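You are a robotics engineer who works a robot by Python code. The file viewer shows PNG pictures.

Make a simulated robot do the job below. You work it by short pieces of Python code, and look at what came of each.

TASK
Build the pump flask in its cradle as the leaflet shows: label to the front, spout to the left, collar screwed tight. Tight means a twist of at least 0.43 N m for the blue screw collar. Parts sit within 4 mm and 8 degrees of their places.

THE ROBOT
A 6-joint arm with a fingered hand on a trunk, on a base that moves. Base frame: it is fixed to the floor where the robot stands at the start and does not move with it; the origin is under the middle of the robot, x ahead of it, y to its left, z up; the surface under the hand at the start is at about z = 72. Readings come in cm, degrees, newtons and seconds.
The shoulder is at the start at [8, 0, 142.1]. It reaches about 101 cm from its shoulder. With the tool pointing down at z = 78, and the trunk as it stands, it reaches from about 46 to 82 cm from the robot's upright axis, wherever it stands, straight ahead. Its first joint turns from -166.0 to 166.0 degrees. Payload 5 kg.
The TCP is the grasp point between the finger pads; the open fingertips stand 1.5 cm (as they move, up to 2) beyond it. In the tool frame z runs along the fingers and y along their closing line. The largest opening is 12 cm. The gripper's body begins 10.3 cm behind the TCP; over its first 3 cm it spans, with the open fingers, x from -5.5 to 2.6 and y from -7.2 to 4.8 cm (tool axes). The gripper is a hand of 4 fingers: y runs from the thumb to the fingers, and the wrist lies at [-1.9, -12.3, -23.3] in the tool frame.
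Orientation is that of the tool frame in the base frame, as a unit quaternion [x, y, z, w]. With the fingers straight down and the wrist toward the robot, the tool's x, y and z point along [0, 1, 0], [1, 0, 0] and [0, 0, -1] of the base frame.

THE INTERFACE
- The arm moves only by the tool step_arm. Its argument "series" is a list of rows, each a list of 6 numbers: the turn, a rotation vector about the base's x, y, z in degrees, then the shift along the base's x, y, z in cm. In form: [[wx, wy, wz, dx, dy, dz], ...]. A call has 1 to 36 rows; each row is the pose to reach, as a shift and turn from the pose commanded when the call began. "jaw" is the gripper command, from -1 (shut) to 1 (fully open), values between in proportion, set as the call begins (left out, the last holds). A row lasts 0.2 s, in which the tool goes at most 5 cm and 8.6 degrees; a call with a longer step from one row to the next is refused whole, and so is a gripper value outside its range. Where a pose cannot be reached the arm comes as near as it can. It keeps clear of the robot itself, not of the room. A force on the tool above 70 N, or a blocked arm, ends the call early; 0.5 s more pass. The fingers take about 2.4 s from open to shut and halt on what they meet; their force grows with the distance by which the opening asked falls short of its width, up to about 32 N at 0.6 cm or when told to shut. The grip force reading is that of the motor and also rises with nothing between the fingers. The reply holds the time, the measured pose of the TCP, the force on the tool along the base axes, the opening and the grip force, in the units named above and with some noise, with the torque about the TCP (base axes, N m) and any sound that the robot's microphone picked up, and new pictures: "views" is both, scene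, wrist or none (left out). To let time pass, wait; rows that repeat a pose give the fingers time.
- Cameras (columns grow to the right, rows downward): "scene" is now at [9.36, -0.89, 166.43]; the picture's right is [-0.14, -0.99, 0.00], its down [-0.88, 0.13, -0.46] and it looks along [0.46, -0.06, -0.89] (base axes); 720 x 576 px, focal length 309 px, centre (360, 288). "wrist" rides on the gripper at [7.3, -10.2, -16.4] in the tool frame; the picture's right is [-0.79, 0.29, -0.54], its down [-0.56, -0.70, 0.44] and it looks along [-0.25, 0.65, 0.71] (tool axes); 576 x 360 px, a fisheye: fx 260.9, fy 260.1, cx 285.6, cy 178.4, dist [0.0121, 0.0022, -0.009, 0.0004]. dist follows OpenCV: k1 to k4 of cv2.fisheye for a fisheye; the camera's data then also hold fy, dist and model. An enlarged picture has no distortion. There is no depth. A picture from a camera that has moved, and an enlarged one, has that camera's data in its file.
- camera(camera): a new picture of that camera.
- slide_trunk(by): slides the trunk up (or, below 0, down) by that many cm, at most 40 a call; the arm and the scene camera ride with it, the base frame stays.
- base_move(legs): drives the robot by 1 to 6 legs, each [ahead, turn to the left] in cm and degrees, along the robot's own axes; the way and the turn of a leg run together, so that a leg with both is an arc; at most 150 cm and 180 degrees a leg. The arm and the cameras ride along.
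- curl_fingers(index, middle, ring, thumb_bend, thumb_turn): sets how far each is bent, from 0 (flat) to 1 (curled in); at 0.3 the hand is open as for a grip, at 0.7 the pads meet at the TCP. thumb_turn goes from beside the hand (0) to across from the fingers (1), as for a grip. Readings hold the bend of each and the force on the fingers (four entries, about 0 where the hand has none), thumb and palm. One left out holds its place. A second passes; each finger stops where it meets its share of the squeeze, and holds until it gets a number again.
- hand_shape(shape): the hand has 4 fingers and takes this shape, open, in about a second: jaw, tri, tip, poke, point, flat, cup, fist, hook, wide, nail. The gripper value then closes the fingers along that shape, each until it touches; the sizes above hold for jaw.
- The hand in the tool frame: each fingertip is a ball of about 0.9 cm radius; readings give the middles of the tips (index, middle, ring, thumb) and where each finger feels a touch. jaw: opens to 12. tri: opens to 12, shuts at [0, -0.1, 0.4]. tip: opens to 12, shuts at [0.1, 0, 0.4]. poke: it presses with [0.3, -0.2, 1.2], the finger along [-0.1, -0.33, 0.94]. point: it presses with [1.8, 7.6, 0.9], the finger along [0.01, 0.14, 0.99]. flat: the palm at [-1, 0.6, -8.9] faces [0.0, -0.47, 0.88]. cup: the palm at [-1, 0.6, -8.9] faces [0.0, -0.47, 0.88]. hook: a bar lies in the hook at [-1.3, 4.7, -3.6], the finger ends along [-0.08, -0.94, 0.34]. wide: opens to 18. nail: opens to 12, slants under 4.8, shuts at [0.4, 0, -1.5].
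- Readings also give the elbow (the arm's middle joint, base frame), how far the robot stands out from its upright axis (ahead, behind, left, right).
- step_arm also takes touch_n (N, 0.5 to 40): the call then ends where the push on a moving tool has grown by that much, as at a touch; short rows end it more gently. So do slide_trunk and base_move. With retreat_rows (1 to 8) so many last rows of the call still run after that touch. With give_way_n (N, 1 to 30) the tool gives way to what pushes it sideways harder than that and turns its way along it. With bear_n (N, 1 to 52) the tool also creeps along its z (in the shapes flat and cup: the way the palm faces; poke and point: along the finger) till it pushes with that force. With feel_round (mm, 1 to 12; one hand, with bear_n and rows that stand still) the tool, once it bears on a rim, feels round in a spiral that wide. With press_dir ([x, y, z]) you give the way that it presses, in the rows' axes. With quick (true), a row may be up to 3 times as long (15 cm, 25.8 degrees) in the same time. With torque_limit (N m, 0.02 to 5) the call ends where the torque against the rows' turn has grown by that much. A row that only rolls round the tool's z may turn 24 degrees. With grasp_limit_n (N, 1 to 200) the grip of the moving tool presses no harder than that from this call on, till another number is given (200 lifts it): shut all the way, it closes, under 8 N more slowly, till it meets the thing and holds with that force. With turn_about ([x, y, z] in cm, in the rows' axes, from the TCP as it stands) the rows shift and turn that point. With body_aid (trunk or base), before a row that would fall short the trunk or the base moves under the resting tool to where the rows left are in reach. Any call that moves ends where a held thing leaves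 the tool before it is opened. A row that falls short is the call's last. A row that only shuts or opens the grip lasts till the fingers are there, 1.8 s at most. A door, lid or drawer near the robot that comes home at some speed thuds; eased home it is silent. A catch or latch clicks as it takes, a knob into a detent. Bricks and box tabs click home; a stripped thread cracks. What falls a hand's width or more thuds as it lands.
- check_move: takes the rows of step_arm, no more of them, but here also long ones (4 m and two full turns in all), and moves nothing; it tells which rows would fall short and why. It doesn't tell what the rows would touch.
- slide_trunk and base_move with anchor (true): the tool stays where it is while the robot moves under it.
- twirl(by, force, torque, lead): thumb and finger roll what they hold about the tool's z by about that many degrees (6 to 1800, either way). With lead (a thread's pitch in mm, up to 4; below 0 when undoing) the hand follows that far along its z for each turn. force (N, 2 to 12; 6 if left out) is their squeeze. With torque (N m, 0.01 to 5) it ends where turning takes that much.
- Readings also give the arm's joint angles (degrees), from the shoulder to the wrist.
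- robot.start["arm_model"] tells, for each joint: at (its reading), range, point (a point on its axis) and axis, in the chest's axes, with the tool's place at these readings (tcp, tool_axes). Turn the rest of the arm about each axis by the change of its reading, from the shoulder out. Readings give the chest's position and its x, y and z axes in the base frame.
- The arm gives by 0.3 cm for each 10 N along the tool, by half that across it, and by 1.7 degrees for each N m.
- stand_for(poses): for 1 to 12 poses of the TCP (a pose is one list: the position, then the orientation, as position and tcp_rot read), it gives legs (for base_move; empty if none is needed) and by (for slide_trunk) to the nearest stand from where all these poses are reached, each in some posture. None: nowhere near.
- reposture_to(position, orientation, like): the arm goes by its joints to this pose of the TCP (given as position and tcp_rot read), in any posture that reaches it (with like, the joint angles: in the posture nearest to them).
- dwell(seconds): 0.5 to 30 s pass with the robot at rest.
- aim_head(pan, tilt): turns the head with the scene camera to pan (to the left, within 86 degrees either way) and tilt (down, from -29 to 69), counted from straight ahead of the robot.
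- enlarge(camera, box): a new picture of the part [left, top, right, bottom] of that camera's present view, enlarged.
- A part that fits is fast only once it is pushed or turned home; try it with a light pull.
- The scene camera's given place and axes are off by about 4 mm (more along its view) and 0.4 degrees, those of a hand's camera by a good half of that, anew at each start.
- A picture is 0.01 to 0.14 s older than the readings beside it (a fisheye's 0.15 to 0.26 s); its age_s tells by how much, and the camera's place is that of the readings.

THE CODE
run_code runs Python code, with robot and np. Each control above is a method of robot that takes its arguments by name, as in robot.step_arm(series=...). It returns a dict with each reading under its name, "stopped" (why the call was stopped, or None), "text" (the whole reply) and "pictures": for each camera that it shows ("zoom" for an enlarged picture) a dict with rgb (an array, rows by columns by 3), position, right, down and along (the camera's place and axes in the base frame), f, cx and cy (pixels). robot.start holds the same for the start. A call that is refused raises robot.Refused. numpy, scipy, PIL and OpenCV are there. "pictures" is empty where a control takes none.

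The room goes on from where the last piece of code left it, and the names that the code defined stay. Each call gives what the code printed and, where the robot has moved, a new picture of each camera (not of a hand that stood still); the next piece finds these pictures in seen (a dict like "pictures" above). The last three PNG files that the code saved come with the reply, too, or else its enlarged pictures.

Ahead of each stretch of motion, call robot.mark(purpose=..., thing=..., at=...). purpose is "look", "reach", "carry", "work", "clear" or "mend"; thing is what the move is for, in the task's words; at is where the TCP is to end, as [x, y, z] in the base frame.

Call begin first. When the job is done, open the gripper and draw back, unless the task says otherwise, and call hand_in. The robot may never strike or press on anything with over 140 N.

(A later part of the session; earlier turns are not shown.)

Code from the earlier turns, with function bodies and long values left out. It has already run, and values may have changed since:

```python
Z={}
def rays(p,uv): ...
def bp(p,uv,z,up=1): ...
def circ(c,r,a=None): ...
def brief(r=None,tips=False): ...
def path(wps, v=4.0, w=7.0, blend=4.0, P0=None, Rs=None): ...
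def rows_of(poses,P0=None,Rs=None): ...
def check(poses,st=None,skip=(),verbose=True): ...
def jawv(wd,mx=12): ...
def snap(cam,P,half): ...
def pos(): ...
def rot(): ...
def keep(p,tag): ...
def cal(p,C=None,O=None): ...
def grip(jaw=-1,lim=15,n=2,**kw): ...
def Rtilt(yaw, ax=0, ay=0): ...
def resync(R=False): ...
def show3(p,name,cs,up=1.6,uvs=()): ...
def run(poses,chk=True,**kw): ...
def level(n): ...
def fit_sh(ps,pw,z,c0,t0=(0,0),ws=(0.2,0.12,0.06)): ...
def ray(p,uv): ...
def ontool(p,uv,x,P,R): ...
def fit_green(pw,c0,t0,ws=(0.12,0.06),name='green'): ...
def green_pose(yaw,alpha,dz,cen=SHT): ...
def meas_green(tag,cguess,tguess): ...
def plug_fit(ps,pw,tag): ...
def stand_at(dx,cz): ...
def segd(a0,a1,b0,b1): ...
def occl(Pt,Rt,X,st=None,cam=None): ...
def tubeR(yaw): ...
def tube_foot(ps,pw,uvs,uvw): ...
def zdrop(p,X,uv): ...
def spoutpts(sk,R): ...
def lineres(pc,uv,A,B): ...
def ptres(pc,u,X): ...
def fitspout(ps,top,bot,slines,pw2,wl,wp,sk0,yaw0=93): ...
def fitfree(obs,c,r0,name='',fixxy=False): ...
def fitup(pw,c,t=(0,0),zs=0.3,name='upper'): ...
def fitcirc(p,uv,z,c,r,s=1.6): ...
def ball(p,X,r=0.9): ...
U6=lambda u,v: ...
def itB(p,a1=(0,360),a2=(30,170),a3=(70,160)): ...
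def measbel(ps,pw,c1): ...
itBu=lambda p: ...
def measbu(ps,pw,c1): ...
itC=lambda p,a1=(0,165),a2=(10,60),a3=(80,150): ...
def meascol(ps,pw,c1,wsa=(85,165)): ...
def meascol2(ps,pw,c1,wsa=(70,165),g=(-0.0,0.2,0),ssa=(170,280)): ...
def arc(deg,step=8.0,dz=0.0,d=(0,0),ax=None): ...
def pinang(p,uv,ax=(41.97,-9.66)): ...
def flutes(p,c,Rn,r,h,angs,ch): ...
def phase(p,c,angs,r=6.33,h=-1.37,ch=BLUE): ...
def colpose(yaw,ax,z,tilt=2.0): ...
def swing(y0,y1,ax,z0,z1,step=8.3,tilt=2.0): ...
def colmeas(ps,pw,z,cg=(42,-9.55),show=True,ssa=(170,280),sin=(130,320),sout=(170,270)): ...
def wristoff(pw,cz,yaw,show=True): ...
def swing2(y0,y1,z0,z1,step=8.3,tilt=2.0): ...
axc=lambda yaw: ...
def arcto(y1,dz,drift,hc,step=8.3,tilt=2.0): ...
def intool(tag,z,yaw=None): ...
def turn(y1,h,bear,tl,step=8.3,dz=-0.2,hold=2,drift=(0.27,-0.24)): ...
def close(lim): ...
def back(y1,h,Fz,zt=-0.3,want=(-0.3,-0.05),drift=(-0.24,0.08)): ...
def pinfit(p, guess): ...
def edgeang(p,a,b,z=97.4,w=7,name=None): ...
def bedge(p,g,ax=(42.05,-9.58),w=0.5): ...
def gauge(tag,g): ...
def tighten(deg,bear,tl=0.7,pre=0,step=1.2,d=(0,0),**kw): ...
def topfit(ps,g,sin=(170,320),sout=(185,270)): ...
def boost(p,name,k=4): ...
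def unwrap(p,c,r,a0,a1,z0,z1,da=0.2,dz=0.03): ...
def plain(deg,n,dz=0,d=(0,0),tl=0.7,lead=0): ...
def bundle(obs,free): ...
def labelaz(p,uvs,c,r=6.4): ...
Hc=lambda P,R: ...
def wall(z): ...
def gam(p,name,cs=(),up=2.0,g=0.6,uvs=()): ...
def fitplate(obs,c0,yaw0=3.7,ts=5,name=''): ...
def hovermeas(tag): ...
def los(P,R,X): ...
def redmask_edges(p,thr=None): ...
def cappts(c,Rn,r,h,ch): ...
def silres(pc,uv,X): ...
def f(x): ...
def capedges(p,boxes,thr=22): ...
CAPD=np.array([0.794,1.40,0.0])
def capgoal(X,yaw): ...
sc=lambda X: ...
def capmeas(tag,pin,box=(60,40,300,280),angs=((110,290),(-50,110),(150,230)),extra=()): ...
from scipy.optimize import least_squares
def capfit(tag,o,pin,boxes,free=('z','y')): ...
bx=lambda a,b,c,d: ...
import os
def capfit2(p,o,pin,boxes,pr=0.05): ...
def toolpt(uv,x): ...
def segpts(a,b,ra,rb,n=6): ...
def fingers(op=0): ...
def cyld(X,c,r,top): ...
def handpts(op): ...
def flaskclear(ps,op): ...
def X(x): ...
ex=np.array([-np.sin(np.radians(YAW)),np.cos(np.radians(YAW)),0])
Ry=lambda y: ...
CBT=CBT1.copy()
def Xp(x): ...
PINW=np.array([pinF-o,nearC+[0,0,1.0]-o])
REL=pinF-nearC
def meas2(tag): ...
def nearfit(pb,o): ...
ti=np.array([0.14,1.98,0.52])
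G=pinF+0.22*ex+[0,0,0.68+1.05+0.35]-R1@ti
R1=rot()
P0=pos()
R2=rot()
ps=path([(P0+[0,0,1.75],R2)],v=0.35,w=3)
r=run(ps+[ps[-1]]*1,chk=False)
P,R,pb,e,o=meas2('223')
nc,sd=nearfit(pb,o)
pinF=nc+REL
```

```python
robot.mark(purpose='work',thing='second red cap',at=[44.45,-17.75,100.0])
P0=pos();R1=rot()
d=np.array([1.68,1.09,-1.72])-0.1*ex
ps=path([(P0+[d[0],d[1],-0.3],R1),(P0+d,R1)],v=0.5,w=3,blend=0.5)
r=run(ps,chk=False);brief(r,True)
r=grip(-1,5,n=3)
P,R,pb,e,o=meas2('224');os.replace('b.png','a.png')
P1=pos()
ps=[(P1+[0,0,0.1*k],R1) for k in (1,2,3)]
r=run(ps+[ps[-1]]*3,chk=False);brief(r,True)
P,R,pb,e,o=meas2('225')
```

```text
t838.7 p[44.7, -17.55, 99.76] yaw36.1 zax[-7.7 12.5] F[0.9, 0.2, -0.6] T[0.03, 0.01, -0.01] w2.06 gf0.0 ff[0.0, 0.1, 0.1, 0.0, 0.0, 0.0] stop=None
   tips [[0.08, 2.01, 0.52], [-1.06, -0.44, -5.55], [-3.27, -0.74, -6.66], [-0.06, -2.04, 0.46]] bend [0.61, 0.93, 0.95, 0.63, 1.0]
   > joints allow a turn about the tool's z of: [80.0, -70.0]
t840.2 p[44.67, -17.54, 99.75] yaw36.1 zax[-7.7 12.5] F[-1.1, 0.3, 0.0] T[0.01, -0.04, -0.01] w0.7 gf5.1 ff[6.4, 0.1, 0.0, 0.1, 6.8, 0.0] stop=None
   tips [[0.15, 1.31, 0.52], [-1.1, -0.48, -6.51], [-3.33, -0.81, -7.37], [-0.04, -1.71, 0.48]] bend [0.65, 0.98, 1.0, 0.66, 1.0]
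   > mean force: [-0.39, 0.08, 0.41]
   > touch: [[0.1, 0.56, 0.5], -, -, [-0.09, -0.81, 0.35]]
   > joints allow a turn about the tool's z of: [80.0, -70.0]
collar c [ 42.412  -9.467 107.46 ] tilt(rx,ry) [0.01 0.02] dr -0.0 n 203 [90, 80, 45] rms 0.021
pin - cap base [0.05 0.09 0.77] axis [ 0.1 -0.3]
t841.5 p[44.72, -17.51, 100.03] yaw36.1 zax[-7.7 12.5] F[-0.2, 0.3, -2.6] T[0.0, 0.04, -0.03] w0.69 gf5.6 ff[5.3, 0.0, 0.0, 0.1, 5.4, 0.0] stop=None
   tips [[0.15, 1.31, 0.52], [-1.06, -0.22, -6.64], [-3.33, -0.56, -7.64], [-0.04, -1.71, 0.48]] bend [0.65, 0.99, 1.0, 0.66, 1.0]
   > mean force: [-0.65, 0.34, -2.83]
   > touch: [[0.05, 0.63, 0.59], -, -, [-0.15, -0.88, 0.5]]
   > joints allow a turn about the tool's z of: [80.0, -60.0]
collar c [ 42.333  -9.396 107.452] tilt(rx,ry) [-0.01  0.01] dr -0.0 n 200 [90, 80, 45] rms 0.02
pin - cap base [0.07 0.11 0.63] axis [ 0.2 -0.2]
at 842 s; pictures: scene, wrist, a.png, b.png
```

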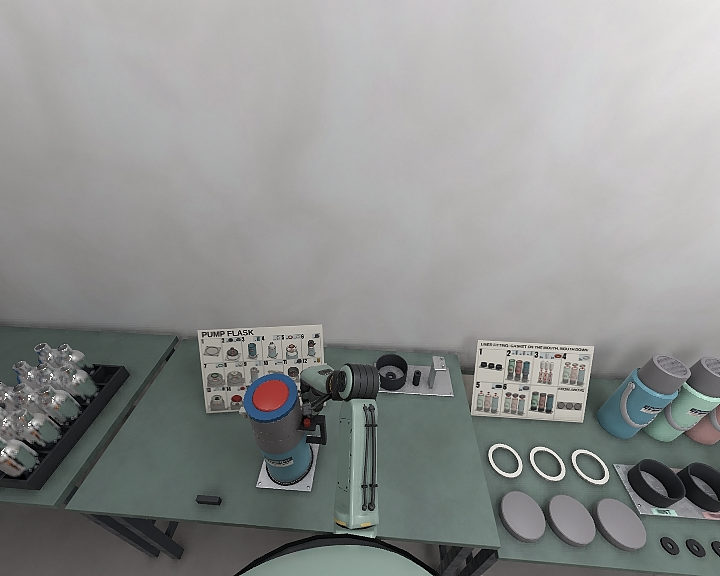

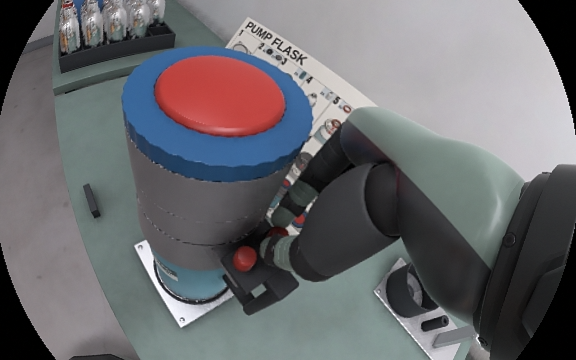

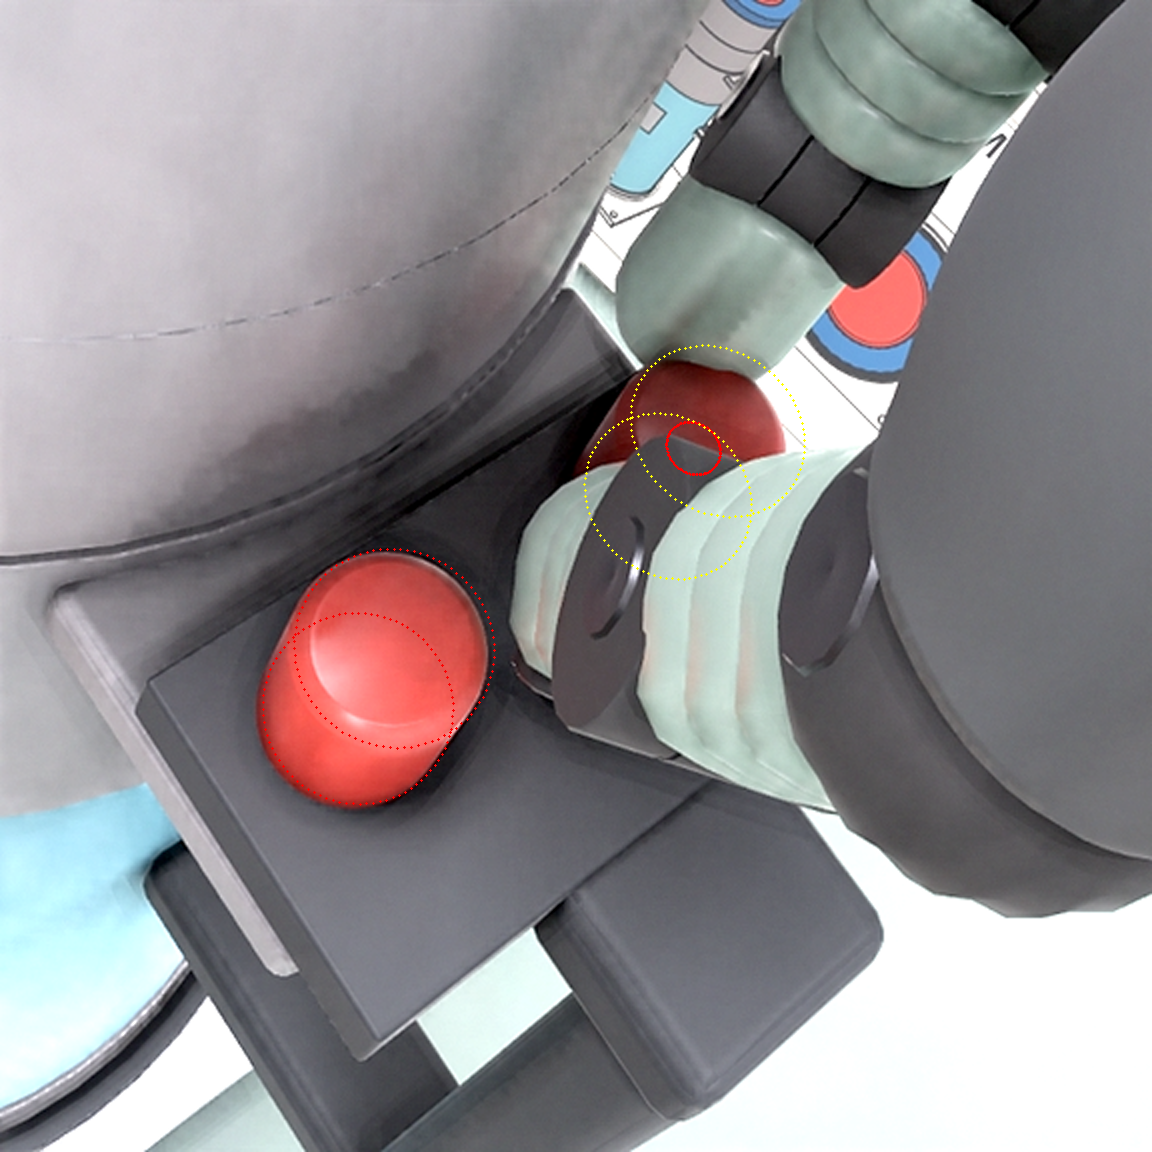

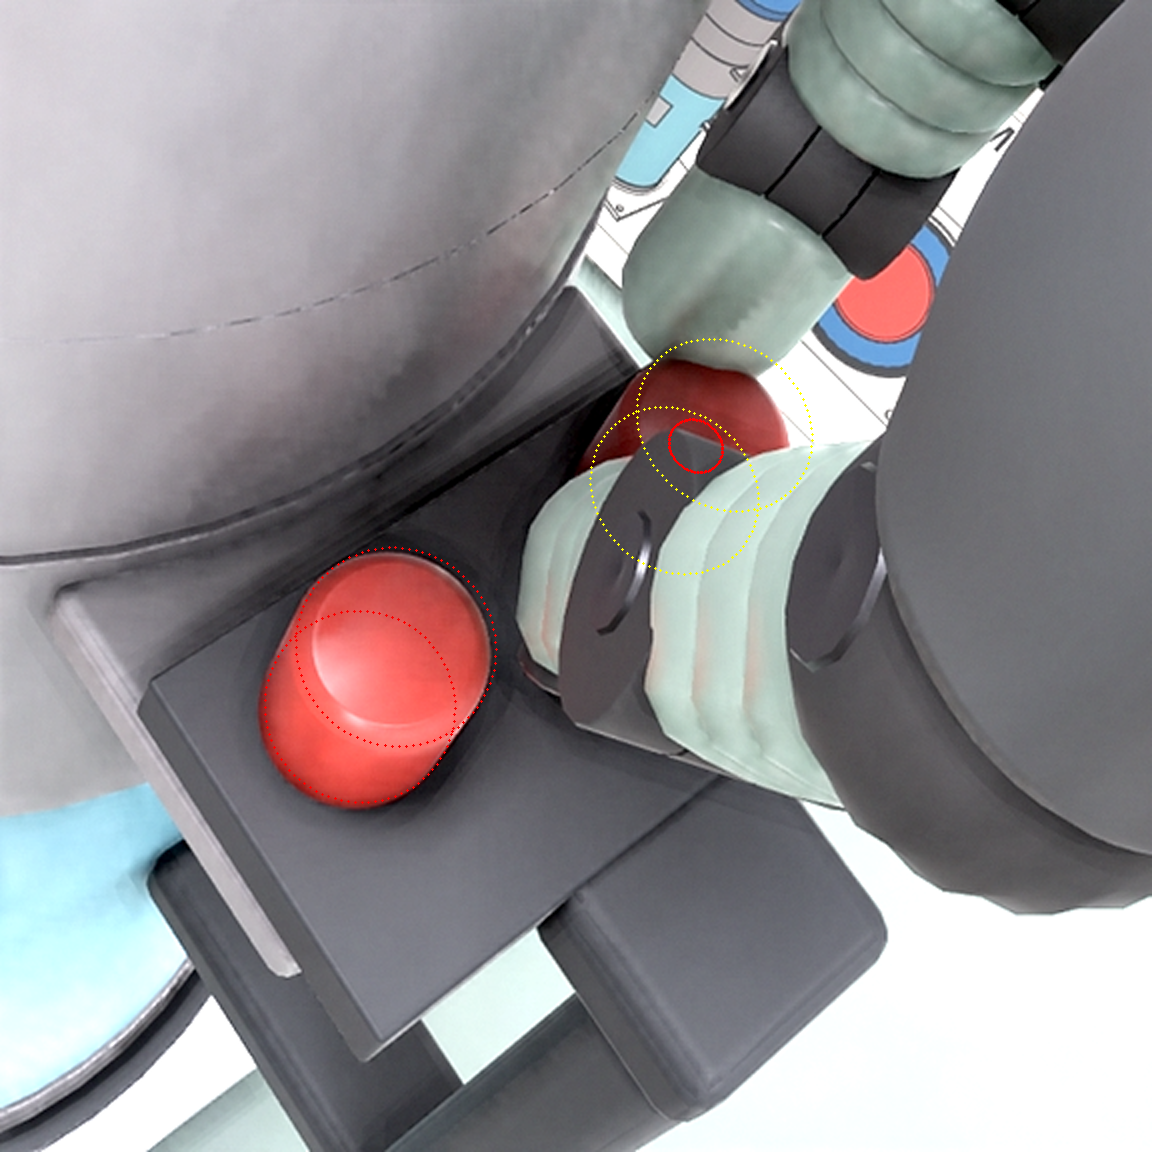

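```python
P0=pos();R1=rot()
END=np.array([48,-32,110.]);Rend=Rtilt(30,0,10)
robot.mark(purpose='clear',thing='pump flask',at=list(END))
ps1=[(P0,R1)]*2+path([(P0+[0.1,-0.15,2.3],R1),(P0+[1.6,-4.5,4.5],R1)],v=1.3,w=4,blend=1.0)
ps2=path([(END,Rend)],v=2.5,w=4,P0=ps1[-1][0],Rs=R1)
print(flaskclear(ps1,0.45),flaskclear(ps2,2.0));check(ps2)
c=robot.check_move(series=rows_of(ps1+ps2));print(c['text'][:80])
assert 'every row is in reach' in c['text']
r=run(ps1,jaw=jawv(2.1),grasp_limit_n=200,chk=False);brief(r,True)
r=run(ps2+[ps2[-1]]*3,jaw=1.0,chk=False);brief(r,True)
p2=snap('scene',[42.05,-10.5,90],19);keep(p2,'s226f');show3(p2,'a.png',[circ(np.array([42.04,-9.51,107.7]),6.33)])
p3=snap('scene',[42.3,-17.5,98.5],5);keep(p3,'s226p');gam(p3,'b.png',up=1.6,g=0.8)
p4=snap('wrist',[42.05,-11.5,91],19);keep(p4,'w226f');show3(p4,'c.png',[],up=2)
```

```text
[0.5 0.5 0.5 0.6 1.1 2.1 3.1 4.1 4.9 5.2] [ 5.9  7.4  9.3 11.1 13.1 14.4 15. ]
n 7 joint margin (np.float64(4.4), 6, [26.0, 19.0, 0.0, 120.0, 32.0, -111.0, -18.0]) arm clear (np.float64(9.3), 0, 'palm', 'stack') open-finger clear (np.float64(5.1), 0, 'stack')
every row is in reach
fingertips at the last pose, as now bent (base frame): [[4
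t844.8 p[46.32, -22.08, 104.76] yaw36.1 zax[-7.7 12.5] F[0.3, 0.5, -0.5] T[0.0, 0.04, 0.02] w2.23 gf0.1 ff[0.0, 0.0, 0.0, 0.0, 0.0, 0.1] stop=None
   tips [[0.18, 1.87, 0.55], [-1.16, -0.39, -5.64], [-3.26, -0.83, -6.57], [0.01, -2.15, 0.44]] bend [0.62, 0.93, 0.95, 0.63, 1.0]
   > joints allow a turn about the tool's z of: [70.0, -50.0]
t846.8 p[48.03, -31.78, 110.07] yaw30.0 zax[-5.   8.8] F[-0.7, 0.4, -0.6] T[-0.01, -0.02, 0.0] w10.97 gf0.0 ff[0.0, 0.1, 0.0, 0.1, 0.0, 0.0] stop=None
   tips [[0.16, 6.41, 0.53], [-1.17, -0.44, -5.54], [-3.26, -0.83, -6.57], [0.01, -6.89, 0.15]] bend [0.32, 0.93, 0.95, 0.35, 0.97]
   > mean force: [0.14, -0.02, 0.12]
   > joints allow a turn about the tool's z of: [50.0, -20.0]
at 848 s; pictures: scene, wrist, a.png, b.png, c.png
```

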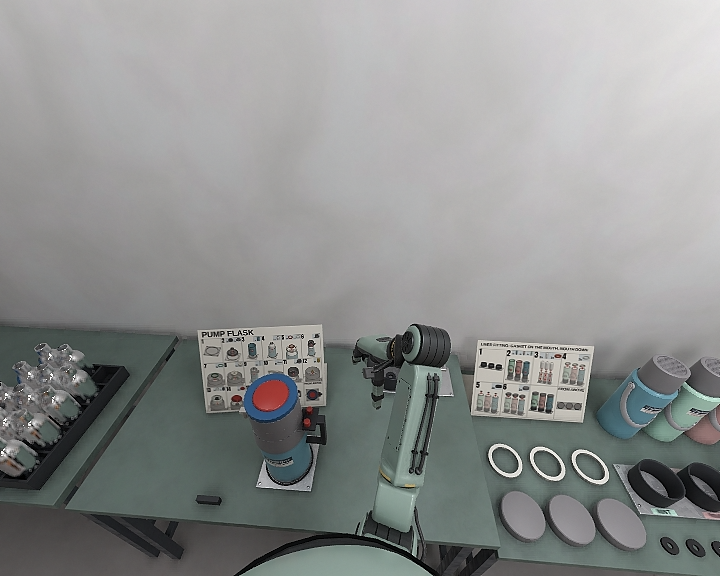

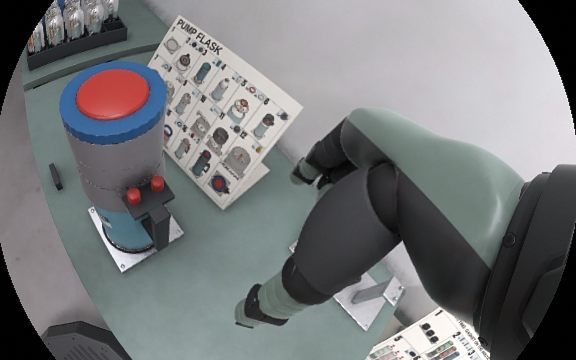

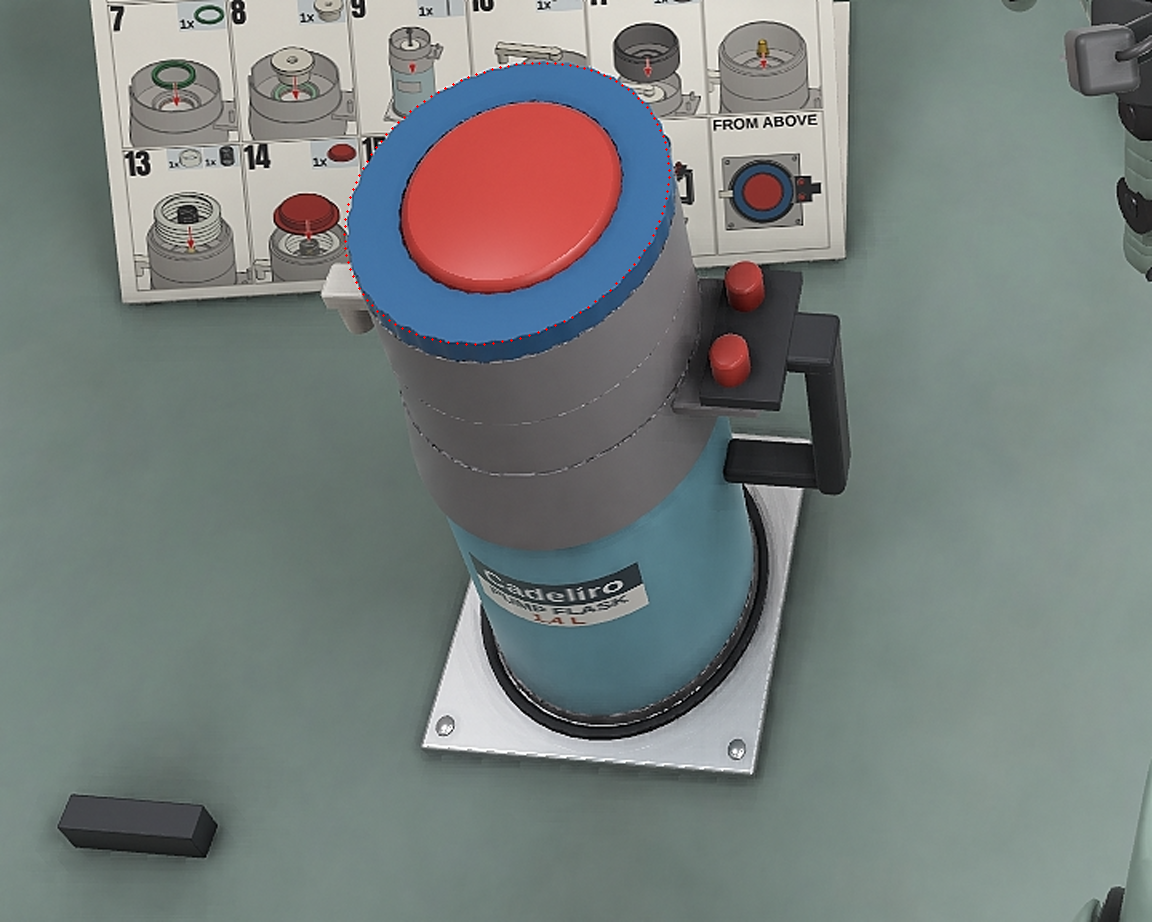

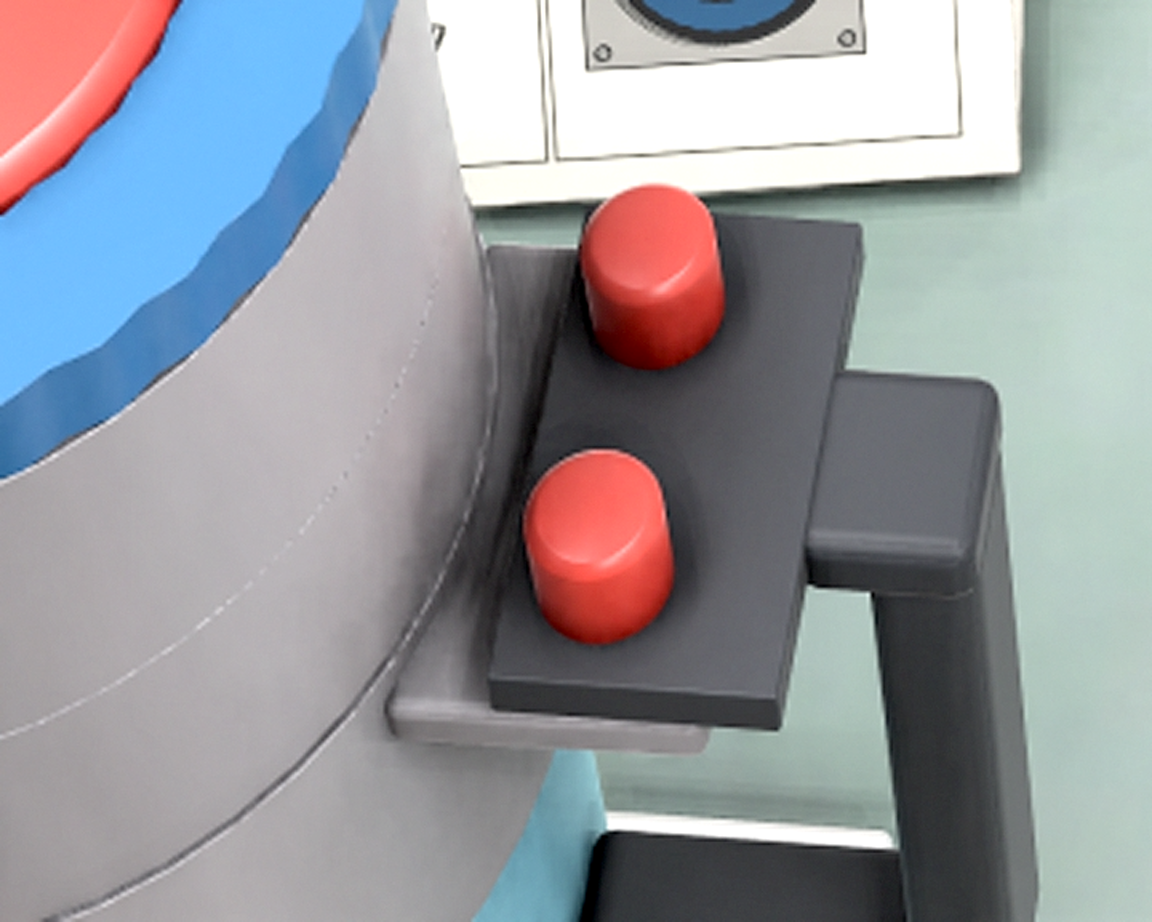

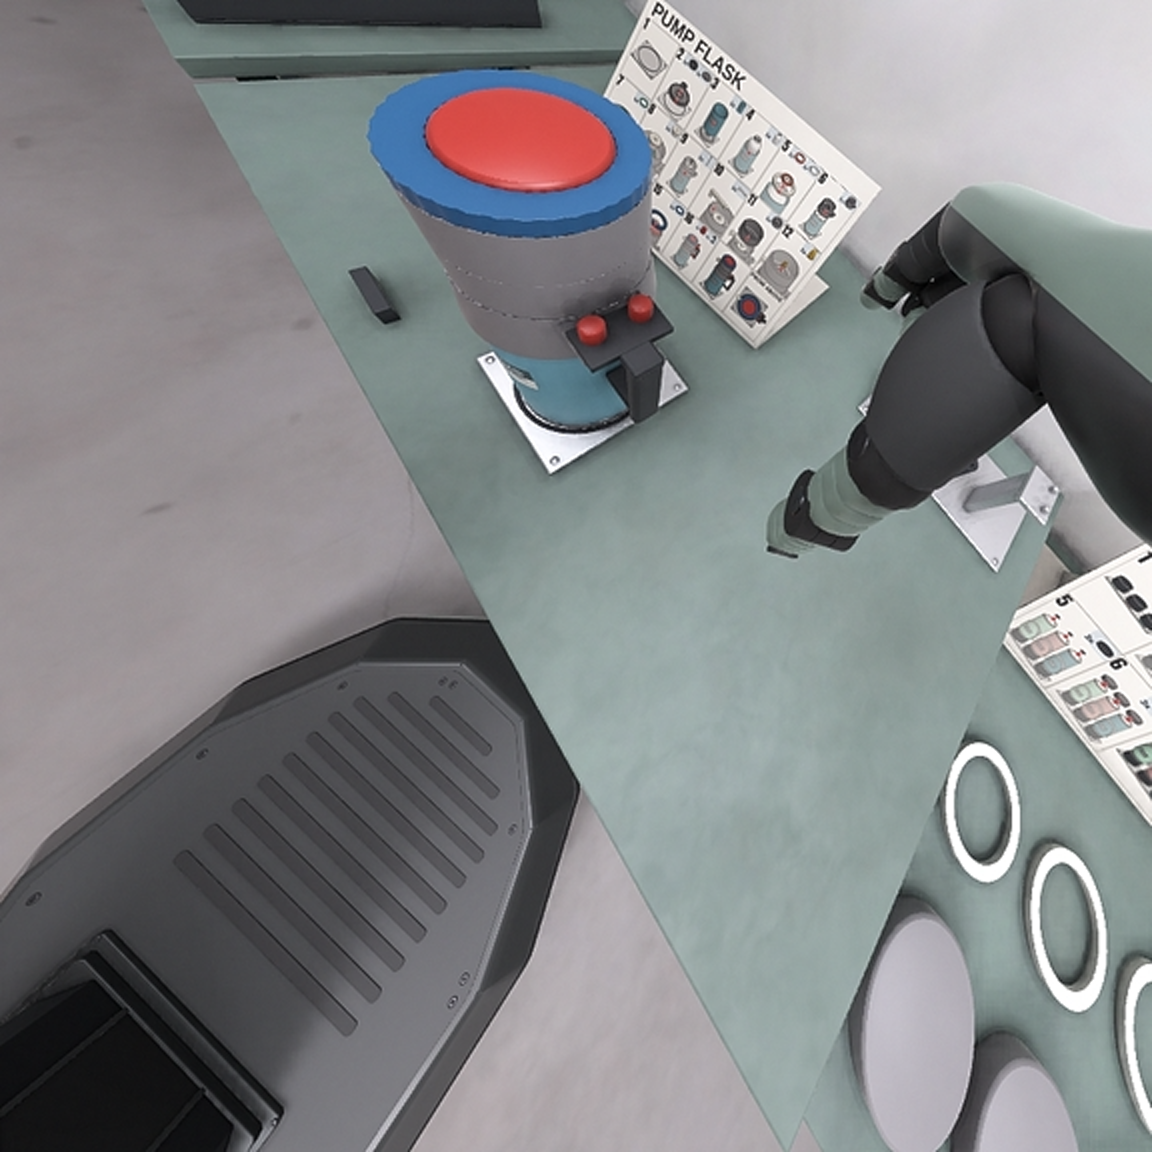

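```python
p3=Z['s226p'];pc=cal(p3)
cc_=[]
for c in [c for c in redmask_edges(p3,22) if len(c)>300 and c[:,0].mean()>300]:
    c=c[::5];g=bp(p3,c.mean(0)[None]*1.6,98.9,1.6) if False else None
    s=least_squares(lambda x:silres(pc,c,cappts(np.array([x[0],x[1],98.2]),np.eye(3),*CAPD)),[42.5,-17.9],loss='soft_l1',f_scale=0.05);cc_.append(s.x);print('cap',s.x.round(2),s.fun.std().round(3))
cc_=np.array(sorted(cc_,key=lambda v:v[0]));dv=cc_[1]-cc_[0];print('cap line',np.degrees(np.arctan2(dv[1],dv[0])).round(1),np.linalg.norm(dv).round(2))
p2=Z['s226f'];pc=cal(p2)
def onz(uv,z):
    d=rays(pc,np.array(uv)/1.6)[0];return pc['position']+d*(z-pc['position'][2])/d[2]
A,B,C_=onz((423,745),72.4),onz((755,769),72.4),onz((803,490),72.4)
print('cradle front edge normal',(np.degrees(np.arctan2((A-B)[1],(A-B)[0]))-90).round(1),'side edge',np.degrees(np.arctan2((C_-B)[1],(C_-B)[0])).round(1),'side',np.linalg.norm(A-B).round(2))
n=np.array([(A-B)[1],-(A-B)[0],0]);print('cradle centre',((A+B)/2+n/2).round(2))
print('label right edge',labelaz(p2,[(639,564),(649,603)],(42.05,-9.55)))
pt=snap('scene',[42.05,-9.55,107.5],8.5);keep(pt,'s226t');ct=topfit(pt,(42.04,-9.51))
m=cc_.mean(0)-ct[:2];print('handle bearing',np.degrees(np.arctan2(m[1],m[0])).round(1))
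pb_=snap('scene',[41,-9.55,73],10);keep(pb_,'s226b');show3(pb_,'b.png',[circ(np.array([42.05,-9.55,73.2]),6.4)])
```

```text
cap [ 40.99 -17.99] 0.005
cap [ 44.37 -17.73] 0.01
cap line 4.4 3.39
cradle front edge normal 4.1 side edge 3.6 side 16.32
cradle centre [42.3  -9.53 72.4 ]
label right edge [(np.float64(220.4), np.float64(87.3)), (np.float64(219.9), np.float64(83.4))]
collar top c [ 42.092  -9.565 107.7  ] tilt(rx,ry) [0.01 0.01] dr -0.0 n 108 [75, 43] rms 0.02
[(np.float64(0.02), 36, np.float64(-1.13)), (np.float64(0.018), 35, np.float64(2.55)), (np.float64(0.018), 37, np.float64(-4.61))]
handle bearing -85.9
at 851 s; pictures: a.png, b.png
```

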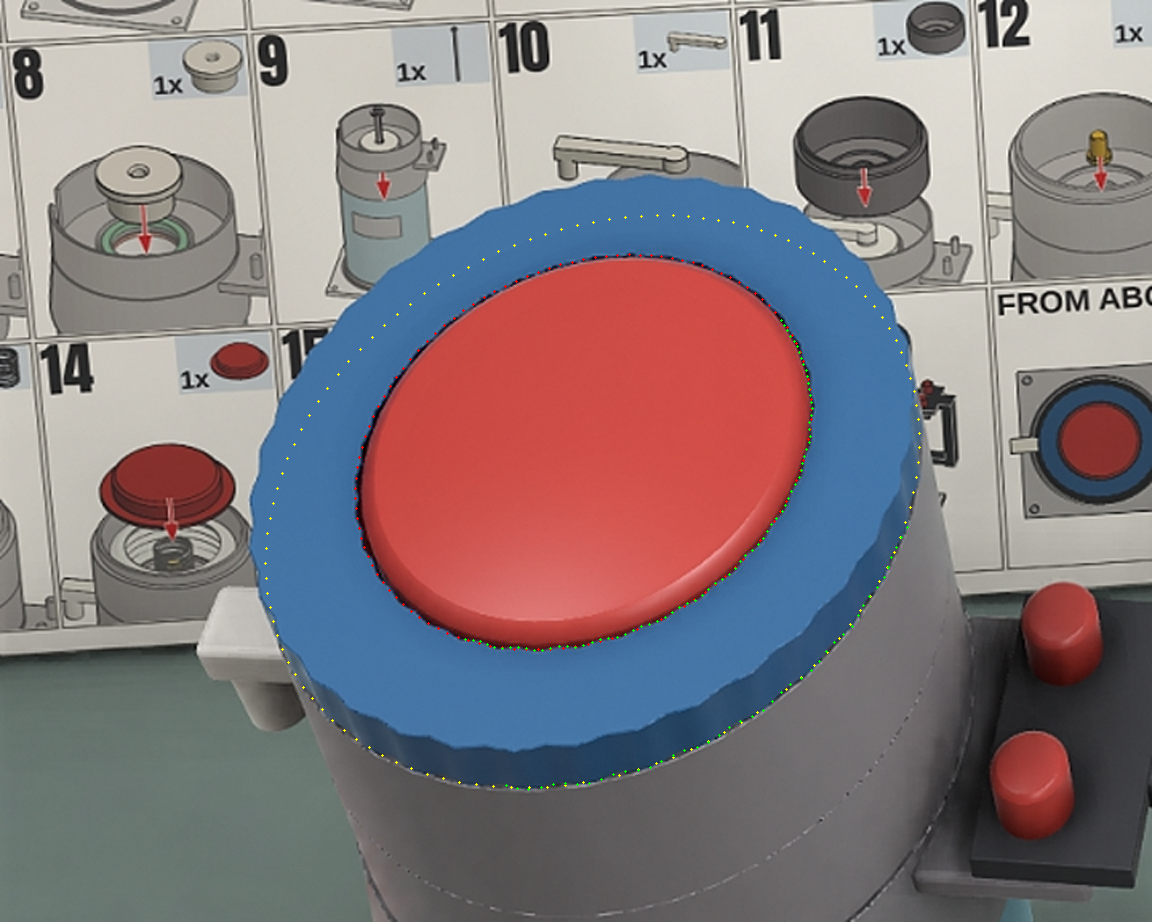

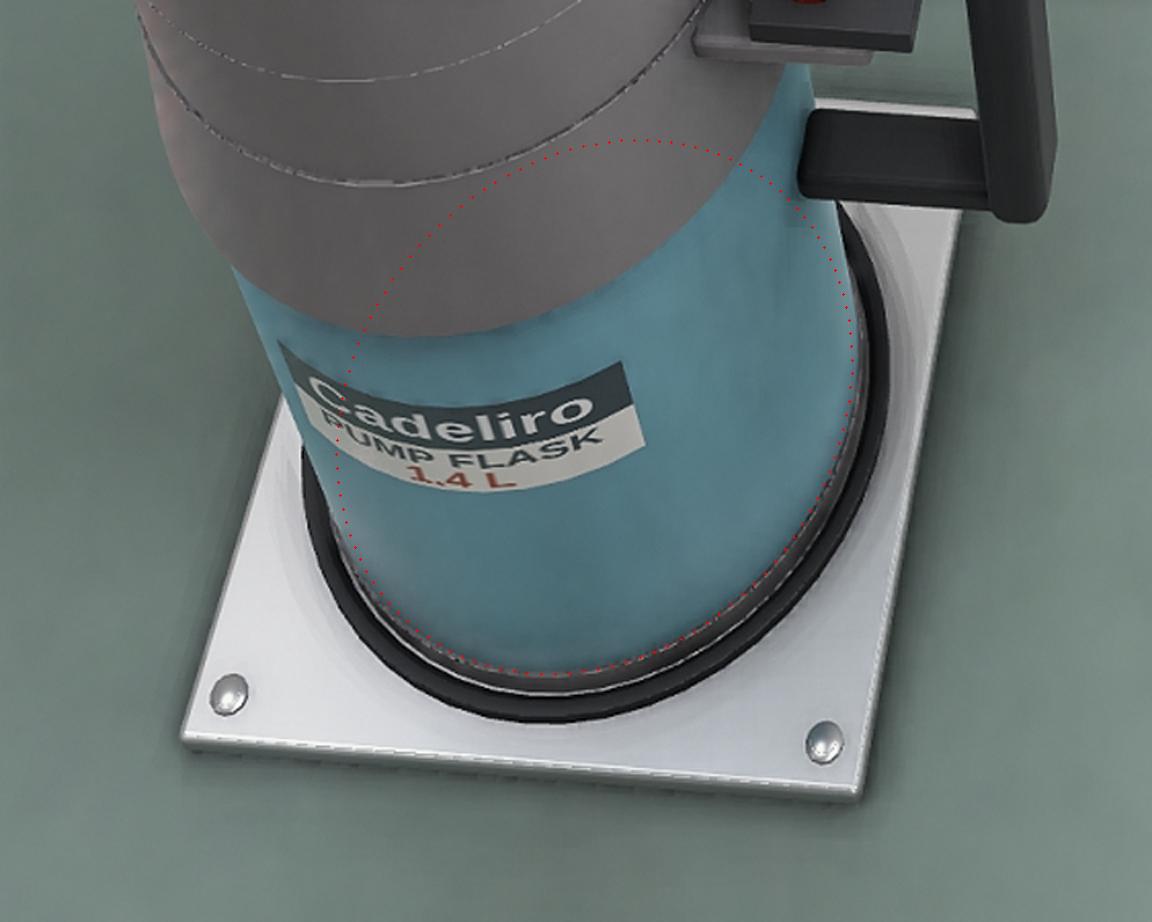

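Request:
hand_in()

```text
Handed in.
```

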